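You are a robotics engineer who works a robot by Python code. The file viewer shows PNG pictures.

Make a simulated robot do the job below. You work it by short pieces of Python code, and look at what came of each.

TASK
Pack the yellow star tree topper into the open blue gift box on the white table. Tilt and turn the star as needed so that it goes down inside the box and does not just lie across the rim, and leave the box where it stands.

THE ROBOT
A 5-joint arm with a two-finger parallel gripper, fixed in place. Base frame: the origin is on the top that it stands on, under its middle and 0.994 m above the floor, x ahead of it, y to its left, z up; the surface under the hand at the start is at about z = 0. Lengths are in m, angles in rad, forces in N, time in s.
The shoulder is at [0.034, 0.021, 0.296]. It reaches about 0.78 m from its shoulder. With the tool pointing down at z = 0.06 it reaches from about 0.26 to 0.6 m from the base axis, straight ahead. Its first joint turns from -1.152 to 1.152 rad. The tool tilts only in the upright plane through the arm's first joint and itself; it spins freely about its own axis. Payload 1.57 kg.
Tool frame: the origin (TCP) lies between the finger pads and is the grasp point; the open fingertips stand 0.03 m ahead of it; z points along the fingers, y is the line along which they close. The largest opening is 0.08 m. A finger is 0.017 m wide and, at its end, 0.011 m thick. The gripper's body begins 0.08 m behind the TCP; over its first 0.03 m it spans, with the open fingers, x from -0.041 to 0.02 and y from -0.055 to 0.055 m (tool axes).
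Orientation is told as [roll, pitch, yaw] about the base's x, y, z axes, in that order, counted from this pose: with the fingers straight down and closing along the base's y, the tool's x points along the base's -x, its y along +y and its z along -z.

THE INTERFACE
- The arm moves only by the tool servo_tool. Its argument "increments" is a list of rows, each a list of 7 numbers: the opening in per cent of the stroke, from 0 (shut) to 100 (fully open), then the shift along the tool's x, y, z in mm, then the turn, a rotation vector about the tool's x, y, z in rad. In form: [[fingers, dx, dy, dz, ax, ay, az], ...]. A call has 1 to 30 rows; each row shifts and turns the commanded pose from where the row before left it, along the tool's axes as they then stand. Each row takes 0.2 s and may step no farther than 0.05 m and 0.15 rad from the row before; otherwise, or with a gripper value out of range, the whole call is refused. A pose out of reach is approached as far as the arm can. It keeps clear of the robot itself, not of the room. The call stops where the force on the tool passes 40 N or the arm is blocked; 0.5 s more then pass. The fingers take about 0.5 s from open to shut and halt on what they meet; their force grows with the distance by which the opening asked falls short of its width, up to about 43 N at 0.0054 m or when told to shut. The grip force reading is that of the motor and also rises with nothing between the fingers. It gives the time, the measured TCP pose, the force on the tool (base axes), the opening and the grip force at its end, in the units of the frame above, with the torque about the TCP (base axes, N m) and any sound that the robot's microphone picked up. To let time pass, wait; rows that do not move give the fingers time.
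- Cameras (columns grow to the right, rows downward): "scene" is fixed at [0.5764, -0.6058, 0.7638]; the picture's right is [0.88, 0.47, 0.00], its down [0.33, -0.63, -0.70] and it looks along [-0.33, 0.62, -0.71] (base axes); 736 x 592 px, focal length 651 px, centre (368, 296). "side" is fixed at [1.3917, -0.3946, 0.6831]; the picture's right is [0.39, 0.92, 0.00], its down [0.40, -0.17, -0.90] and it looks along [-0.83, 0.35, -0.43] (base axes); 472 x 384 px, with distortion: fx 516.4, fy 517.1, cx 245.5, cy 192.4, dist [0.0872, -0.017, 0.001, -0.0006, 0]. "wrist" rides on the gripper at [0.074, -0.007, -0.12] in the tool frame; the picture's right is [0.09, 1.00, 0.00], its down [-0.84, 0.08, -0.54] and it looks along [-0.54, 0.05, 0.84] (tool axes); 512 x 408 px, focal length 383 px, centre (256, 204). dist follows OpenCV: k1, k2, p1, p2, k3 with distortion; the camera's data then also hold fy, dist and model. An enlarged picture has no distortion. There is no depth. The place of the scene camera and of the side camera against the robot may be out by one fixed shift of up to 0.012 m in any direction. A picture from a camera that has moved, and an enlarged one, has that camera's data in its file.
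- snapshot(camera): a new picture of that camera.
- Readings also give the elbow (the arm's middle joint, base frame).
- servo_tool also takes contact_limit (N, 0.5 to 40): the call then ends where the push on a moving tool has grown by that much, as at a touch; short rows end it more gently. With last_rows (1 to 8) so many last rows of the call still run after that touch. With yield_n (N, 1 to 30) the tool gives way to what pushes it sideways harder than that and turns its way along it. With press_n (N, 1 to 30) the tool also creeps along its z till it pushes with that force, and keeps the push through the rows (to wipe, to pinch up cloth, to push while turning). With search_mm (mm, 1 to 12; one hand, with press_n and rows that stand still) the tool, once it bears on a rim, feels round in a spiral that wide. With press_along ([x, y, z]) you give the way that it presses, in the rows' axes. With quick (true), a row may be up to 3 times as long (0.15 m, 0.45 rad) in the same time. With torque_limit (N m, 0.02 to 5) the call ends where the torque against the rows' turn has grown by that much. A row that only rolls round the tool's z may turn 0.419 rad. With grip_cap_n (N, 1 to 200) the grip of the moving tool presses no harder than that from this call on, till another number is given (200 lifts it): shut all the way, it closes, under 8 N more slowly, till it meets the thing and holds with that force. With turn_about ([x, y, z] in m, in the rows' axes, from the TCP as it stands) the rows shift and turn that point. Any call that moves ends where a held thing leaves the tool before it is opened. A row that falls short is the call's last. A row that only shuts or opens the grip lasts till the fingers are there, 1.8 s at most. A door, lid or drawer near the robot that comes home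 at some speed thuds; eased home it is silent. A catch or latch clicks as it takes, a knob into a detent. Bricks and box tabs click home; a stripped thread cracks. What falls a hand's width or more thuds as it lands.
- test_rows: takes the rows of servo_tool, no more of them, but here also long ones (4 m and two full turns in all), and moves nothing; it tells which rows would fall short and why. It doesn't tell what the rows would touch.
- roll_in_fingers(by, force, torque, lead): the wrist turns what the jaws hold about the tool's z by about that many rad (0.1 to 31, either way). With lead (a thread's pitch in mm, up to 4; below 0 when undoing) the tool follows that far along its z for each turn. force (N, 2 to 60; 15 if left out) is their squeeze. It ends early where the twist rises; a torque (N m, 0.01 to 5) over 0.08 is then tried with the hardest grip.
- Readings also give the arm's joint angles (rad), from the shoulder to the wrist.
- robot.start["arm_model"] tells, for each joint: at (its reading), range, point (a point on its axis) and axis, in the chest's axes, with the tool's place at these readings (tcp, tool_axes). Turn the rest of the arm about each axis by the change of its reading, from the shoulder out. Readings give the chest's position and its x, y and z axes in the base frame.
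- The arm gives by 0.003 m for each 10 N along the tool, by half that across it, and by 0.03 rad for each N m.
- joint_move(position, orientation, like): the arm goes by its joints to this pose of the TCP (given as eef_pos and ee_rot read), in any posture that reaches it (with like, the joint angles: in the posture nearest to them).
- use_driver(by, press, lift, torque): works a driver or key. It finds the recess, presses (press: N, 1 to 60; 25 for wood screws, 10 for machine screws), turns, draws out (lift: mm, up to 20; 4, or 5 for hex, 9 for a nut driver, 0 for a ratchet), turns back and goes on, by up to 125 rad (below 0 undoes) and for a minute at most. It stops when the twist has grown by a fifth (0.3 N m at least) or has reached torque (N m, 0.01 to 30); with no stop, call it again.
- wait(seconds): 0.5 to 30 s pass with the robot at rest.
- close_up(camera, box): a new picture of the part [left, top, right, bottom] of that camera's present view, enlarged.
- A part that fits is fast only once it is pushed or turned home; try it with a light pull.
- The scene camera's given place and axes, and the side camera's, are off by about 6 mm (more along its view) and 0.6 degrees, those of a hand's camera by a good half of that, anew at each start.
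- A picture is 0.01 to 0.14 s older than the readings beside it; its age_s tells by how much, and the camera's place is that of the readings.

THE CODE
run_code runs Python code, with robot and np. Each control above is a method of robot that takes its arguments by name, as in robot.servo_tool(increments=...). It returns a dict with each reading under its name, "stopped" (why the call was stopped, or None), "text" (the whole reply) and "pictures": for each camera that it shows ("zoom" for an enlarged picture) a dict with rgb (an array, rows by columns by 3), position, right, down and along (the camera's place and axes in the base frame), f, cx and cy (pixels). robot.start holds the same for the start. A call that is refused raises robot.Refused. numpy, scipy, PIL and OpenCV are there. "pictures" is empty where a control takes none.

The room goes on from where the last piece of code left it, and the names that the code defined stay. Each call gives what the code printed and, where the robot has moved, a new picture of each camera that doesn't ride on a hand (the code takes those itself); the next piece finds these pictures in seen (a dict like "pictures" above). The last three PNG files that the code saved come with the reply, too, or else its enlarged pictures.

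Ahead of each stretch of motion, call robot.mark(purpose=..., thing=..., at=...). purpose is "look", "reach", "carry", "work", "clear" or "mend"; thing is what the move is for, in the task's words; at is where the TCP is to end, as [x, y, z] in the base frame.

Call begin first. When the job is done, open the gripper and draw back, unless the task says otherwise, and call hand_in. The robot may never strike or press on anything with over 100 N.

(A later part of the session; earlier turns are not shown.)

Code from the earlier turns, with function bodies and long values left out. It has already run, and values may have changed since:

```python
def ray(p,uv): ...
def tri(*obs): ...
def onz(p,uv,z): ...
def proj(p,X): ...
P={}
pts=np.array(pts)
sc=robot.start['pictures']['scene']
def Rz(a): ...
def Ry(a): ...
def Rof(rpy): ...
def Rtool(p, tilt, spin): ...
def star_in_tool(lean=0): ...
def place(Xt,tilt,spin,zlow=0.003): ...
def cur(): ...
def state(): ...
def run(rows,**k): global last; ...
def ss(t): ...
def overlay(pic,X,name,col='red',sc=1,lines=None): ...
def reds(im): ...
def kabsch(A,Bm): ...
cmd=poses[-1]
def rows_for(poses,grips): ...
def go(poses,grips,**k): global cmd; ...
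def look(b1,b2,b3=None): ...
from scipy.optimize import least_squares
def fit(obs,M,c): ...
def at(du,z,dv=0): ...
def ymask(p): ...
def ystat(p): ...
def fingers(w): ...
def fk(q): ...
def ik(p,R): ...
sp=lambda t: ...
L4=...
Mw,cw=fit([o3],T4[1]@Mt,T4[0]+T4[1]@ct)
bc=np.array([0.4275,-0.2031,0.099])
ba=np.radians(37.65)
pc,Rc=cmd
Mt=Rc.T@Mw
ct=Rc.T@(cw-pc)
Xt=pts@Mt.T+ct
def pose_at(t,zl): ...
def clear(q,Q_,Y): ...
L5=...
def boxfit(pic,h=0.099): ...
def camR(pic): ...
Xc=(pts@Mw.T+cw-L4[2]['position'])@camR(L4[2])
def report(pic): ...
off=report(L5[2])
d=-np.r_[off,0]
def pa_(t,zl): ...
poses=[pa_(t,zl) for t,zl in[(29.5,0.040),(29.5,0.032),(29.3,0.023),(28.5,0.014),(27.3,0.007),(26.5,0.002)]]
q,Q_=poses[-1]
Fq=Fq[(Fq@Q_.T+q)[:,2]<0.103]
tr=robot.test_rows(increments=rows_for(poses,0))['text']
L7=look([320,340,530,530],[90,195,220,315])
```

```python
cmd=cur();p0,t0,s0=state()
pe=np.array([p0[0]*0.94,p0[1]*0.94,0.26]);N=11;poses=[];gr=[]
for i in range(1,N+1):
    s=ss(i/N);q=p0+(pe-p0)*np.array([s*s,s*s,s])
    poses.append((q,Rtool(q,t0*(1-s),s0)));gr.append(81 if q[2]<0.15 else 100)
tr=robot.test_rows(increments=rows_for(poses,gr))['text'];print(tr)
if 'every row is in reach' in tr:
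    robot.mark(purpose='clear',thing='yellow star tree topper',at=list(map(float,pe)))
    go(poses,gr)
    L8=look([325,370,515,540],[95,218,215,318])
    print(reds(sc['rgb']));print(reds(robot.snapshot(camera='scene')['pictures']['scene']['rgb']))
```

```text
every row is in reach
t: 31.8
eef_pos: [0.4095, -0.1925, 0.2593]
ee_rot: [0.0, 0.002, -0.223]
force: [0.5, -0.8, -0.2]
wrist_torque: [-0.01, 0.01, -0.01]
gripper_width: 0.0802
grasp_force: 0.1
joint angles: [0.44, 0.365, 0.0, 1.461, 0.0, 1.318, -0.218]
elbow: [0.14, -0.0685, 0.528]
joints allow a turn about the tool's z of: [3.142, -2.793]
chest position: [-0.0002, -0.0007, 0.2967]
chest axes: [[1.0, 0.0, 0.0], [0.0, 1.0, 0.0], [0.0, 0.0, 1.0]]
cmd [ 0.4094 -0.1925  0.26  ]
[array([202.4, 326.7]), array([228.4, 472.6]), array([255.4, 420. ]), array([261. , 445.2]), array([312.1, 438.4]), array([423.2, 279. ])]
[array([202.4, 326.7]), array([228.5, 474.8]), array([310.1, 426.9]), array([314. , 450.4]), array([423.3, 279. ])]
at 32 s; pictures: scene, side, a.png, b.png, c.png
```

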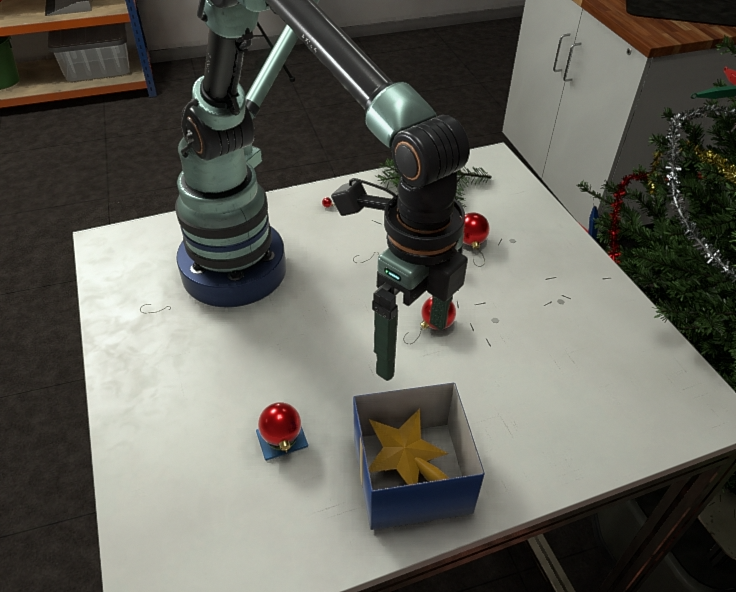

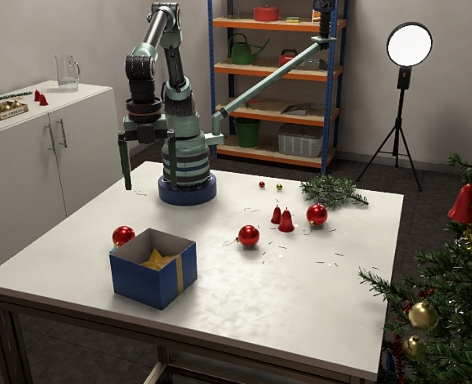

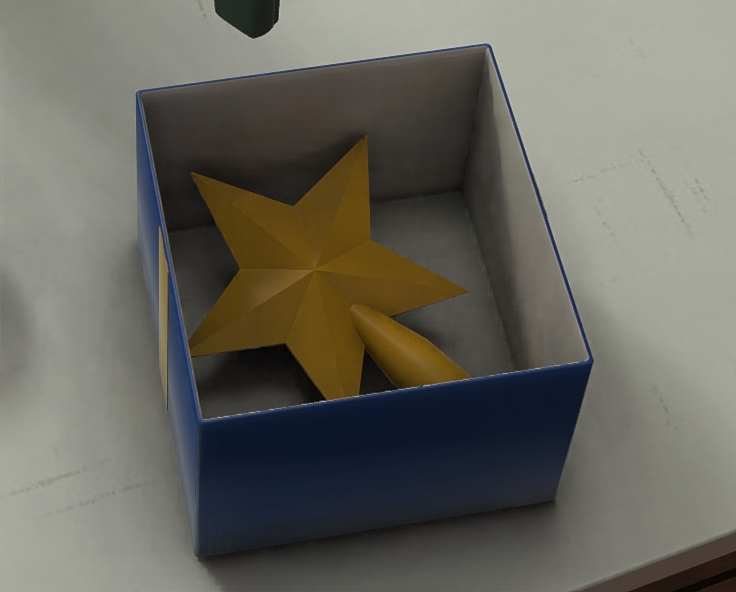

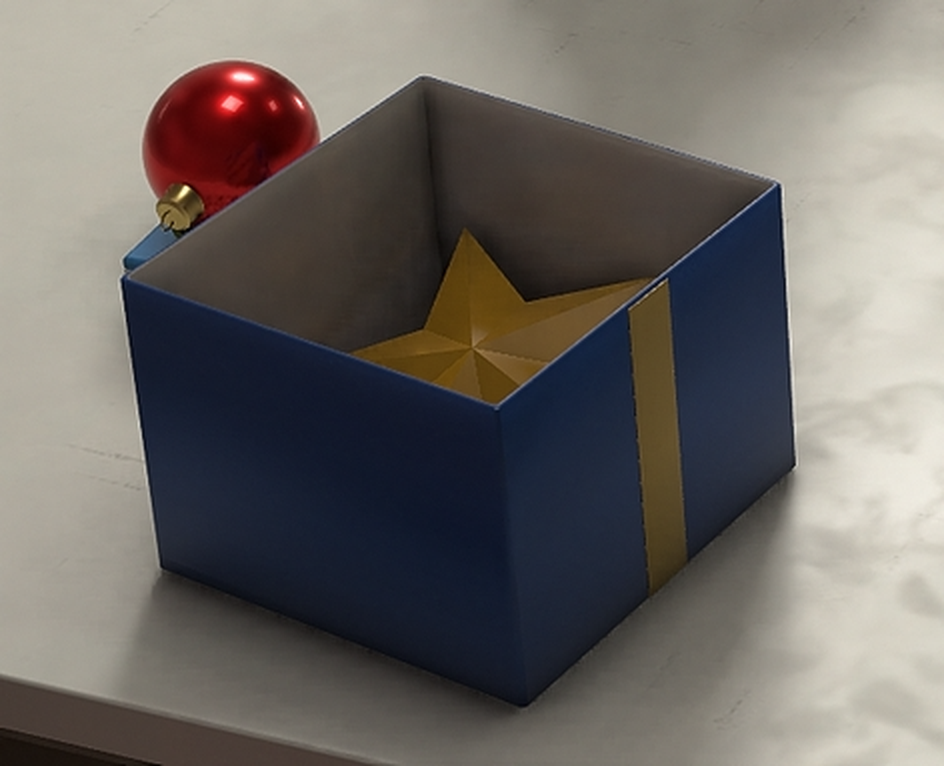

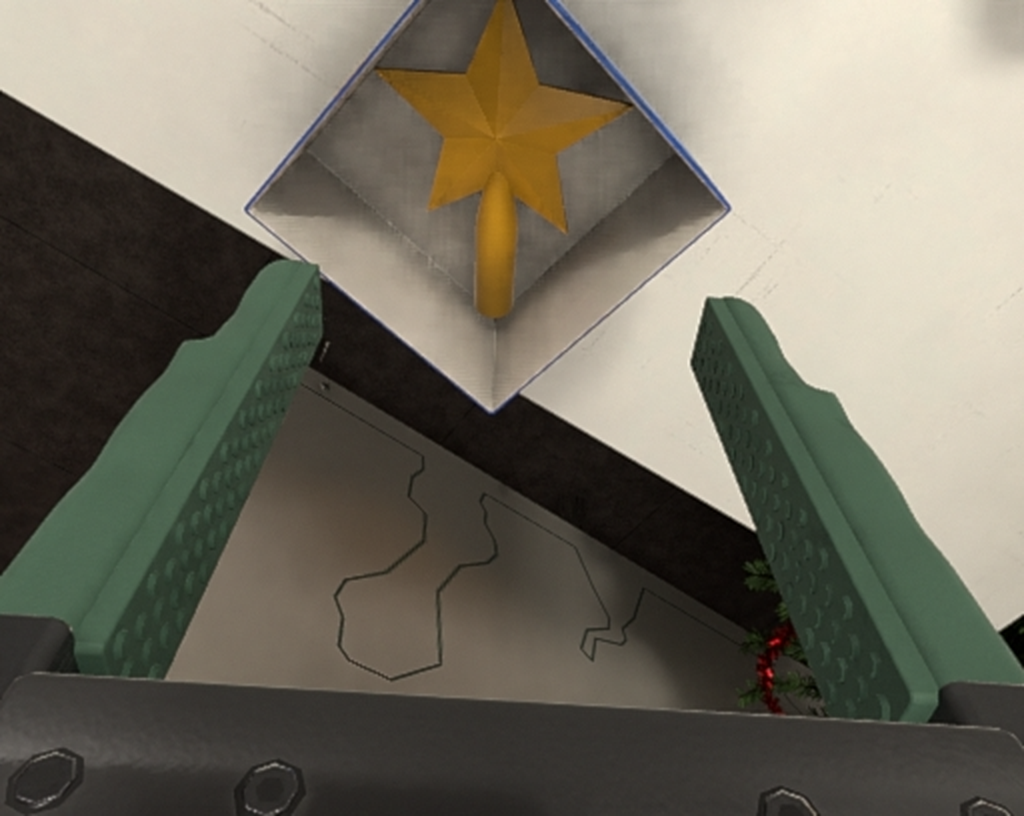

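```python
print('top tip',*tri((L8[0],(191,172)),(L8[1],(465/2,228/2))))
for k,(a,b) in {'A':((137,92),(421,77)),'B':((489,44),(780,184)),'C':((592,361),(498,409)),'D':((201,422),(122,276))}.items():
    X,e=tri((L8[0],a),(L8[1],np.array(b)/2));print(k,X,X-P[k])
```

```text
top tip [ 0.3584 -0.1899  0.0532] [0.0028 0.0028]
A [ 0.3392 -0.1952  0.097 ] [-0.0005 -0.0007  0.0004]
B [ 0.4419 -0.1158  0.0971] [-0.0007 -0.0003 -0.0002]
C [ 0.5202 -0.2176  0.0955] [-0.0005 -0.0005  0.    ]
D [ 0.4181 -0.2971  0.0967] [-0.0006 -0.0004 -0.0001]
at 32 s; pictures: none, as the robot has not moved
```

Request:
hand_in()

```text
Handed in.
```

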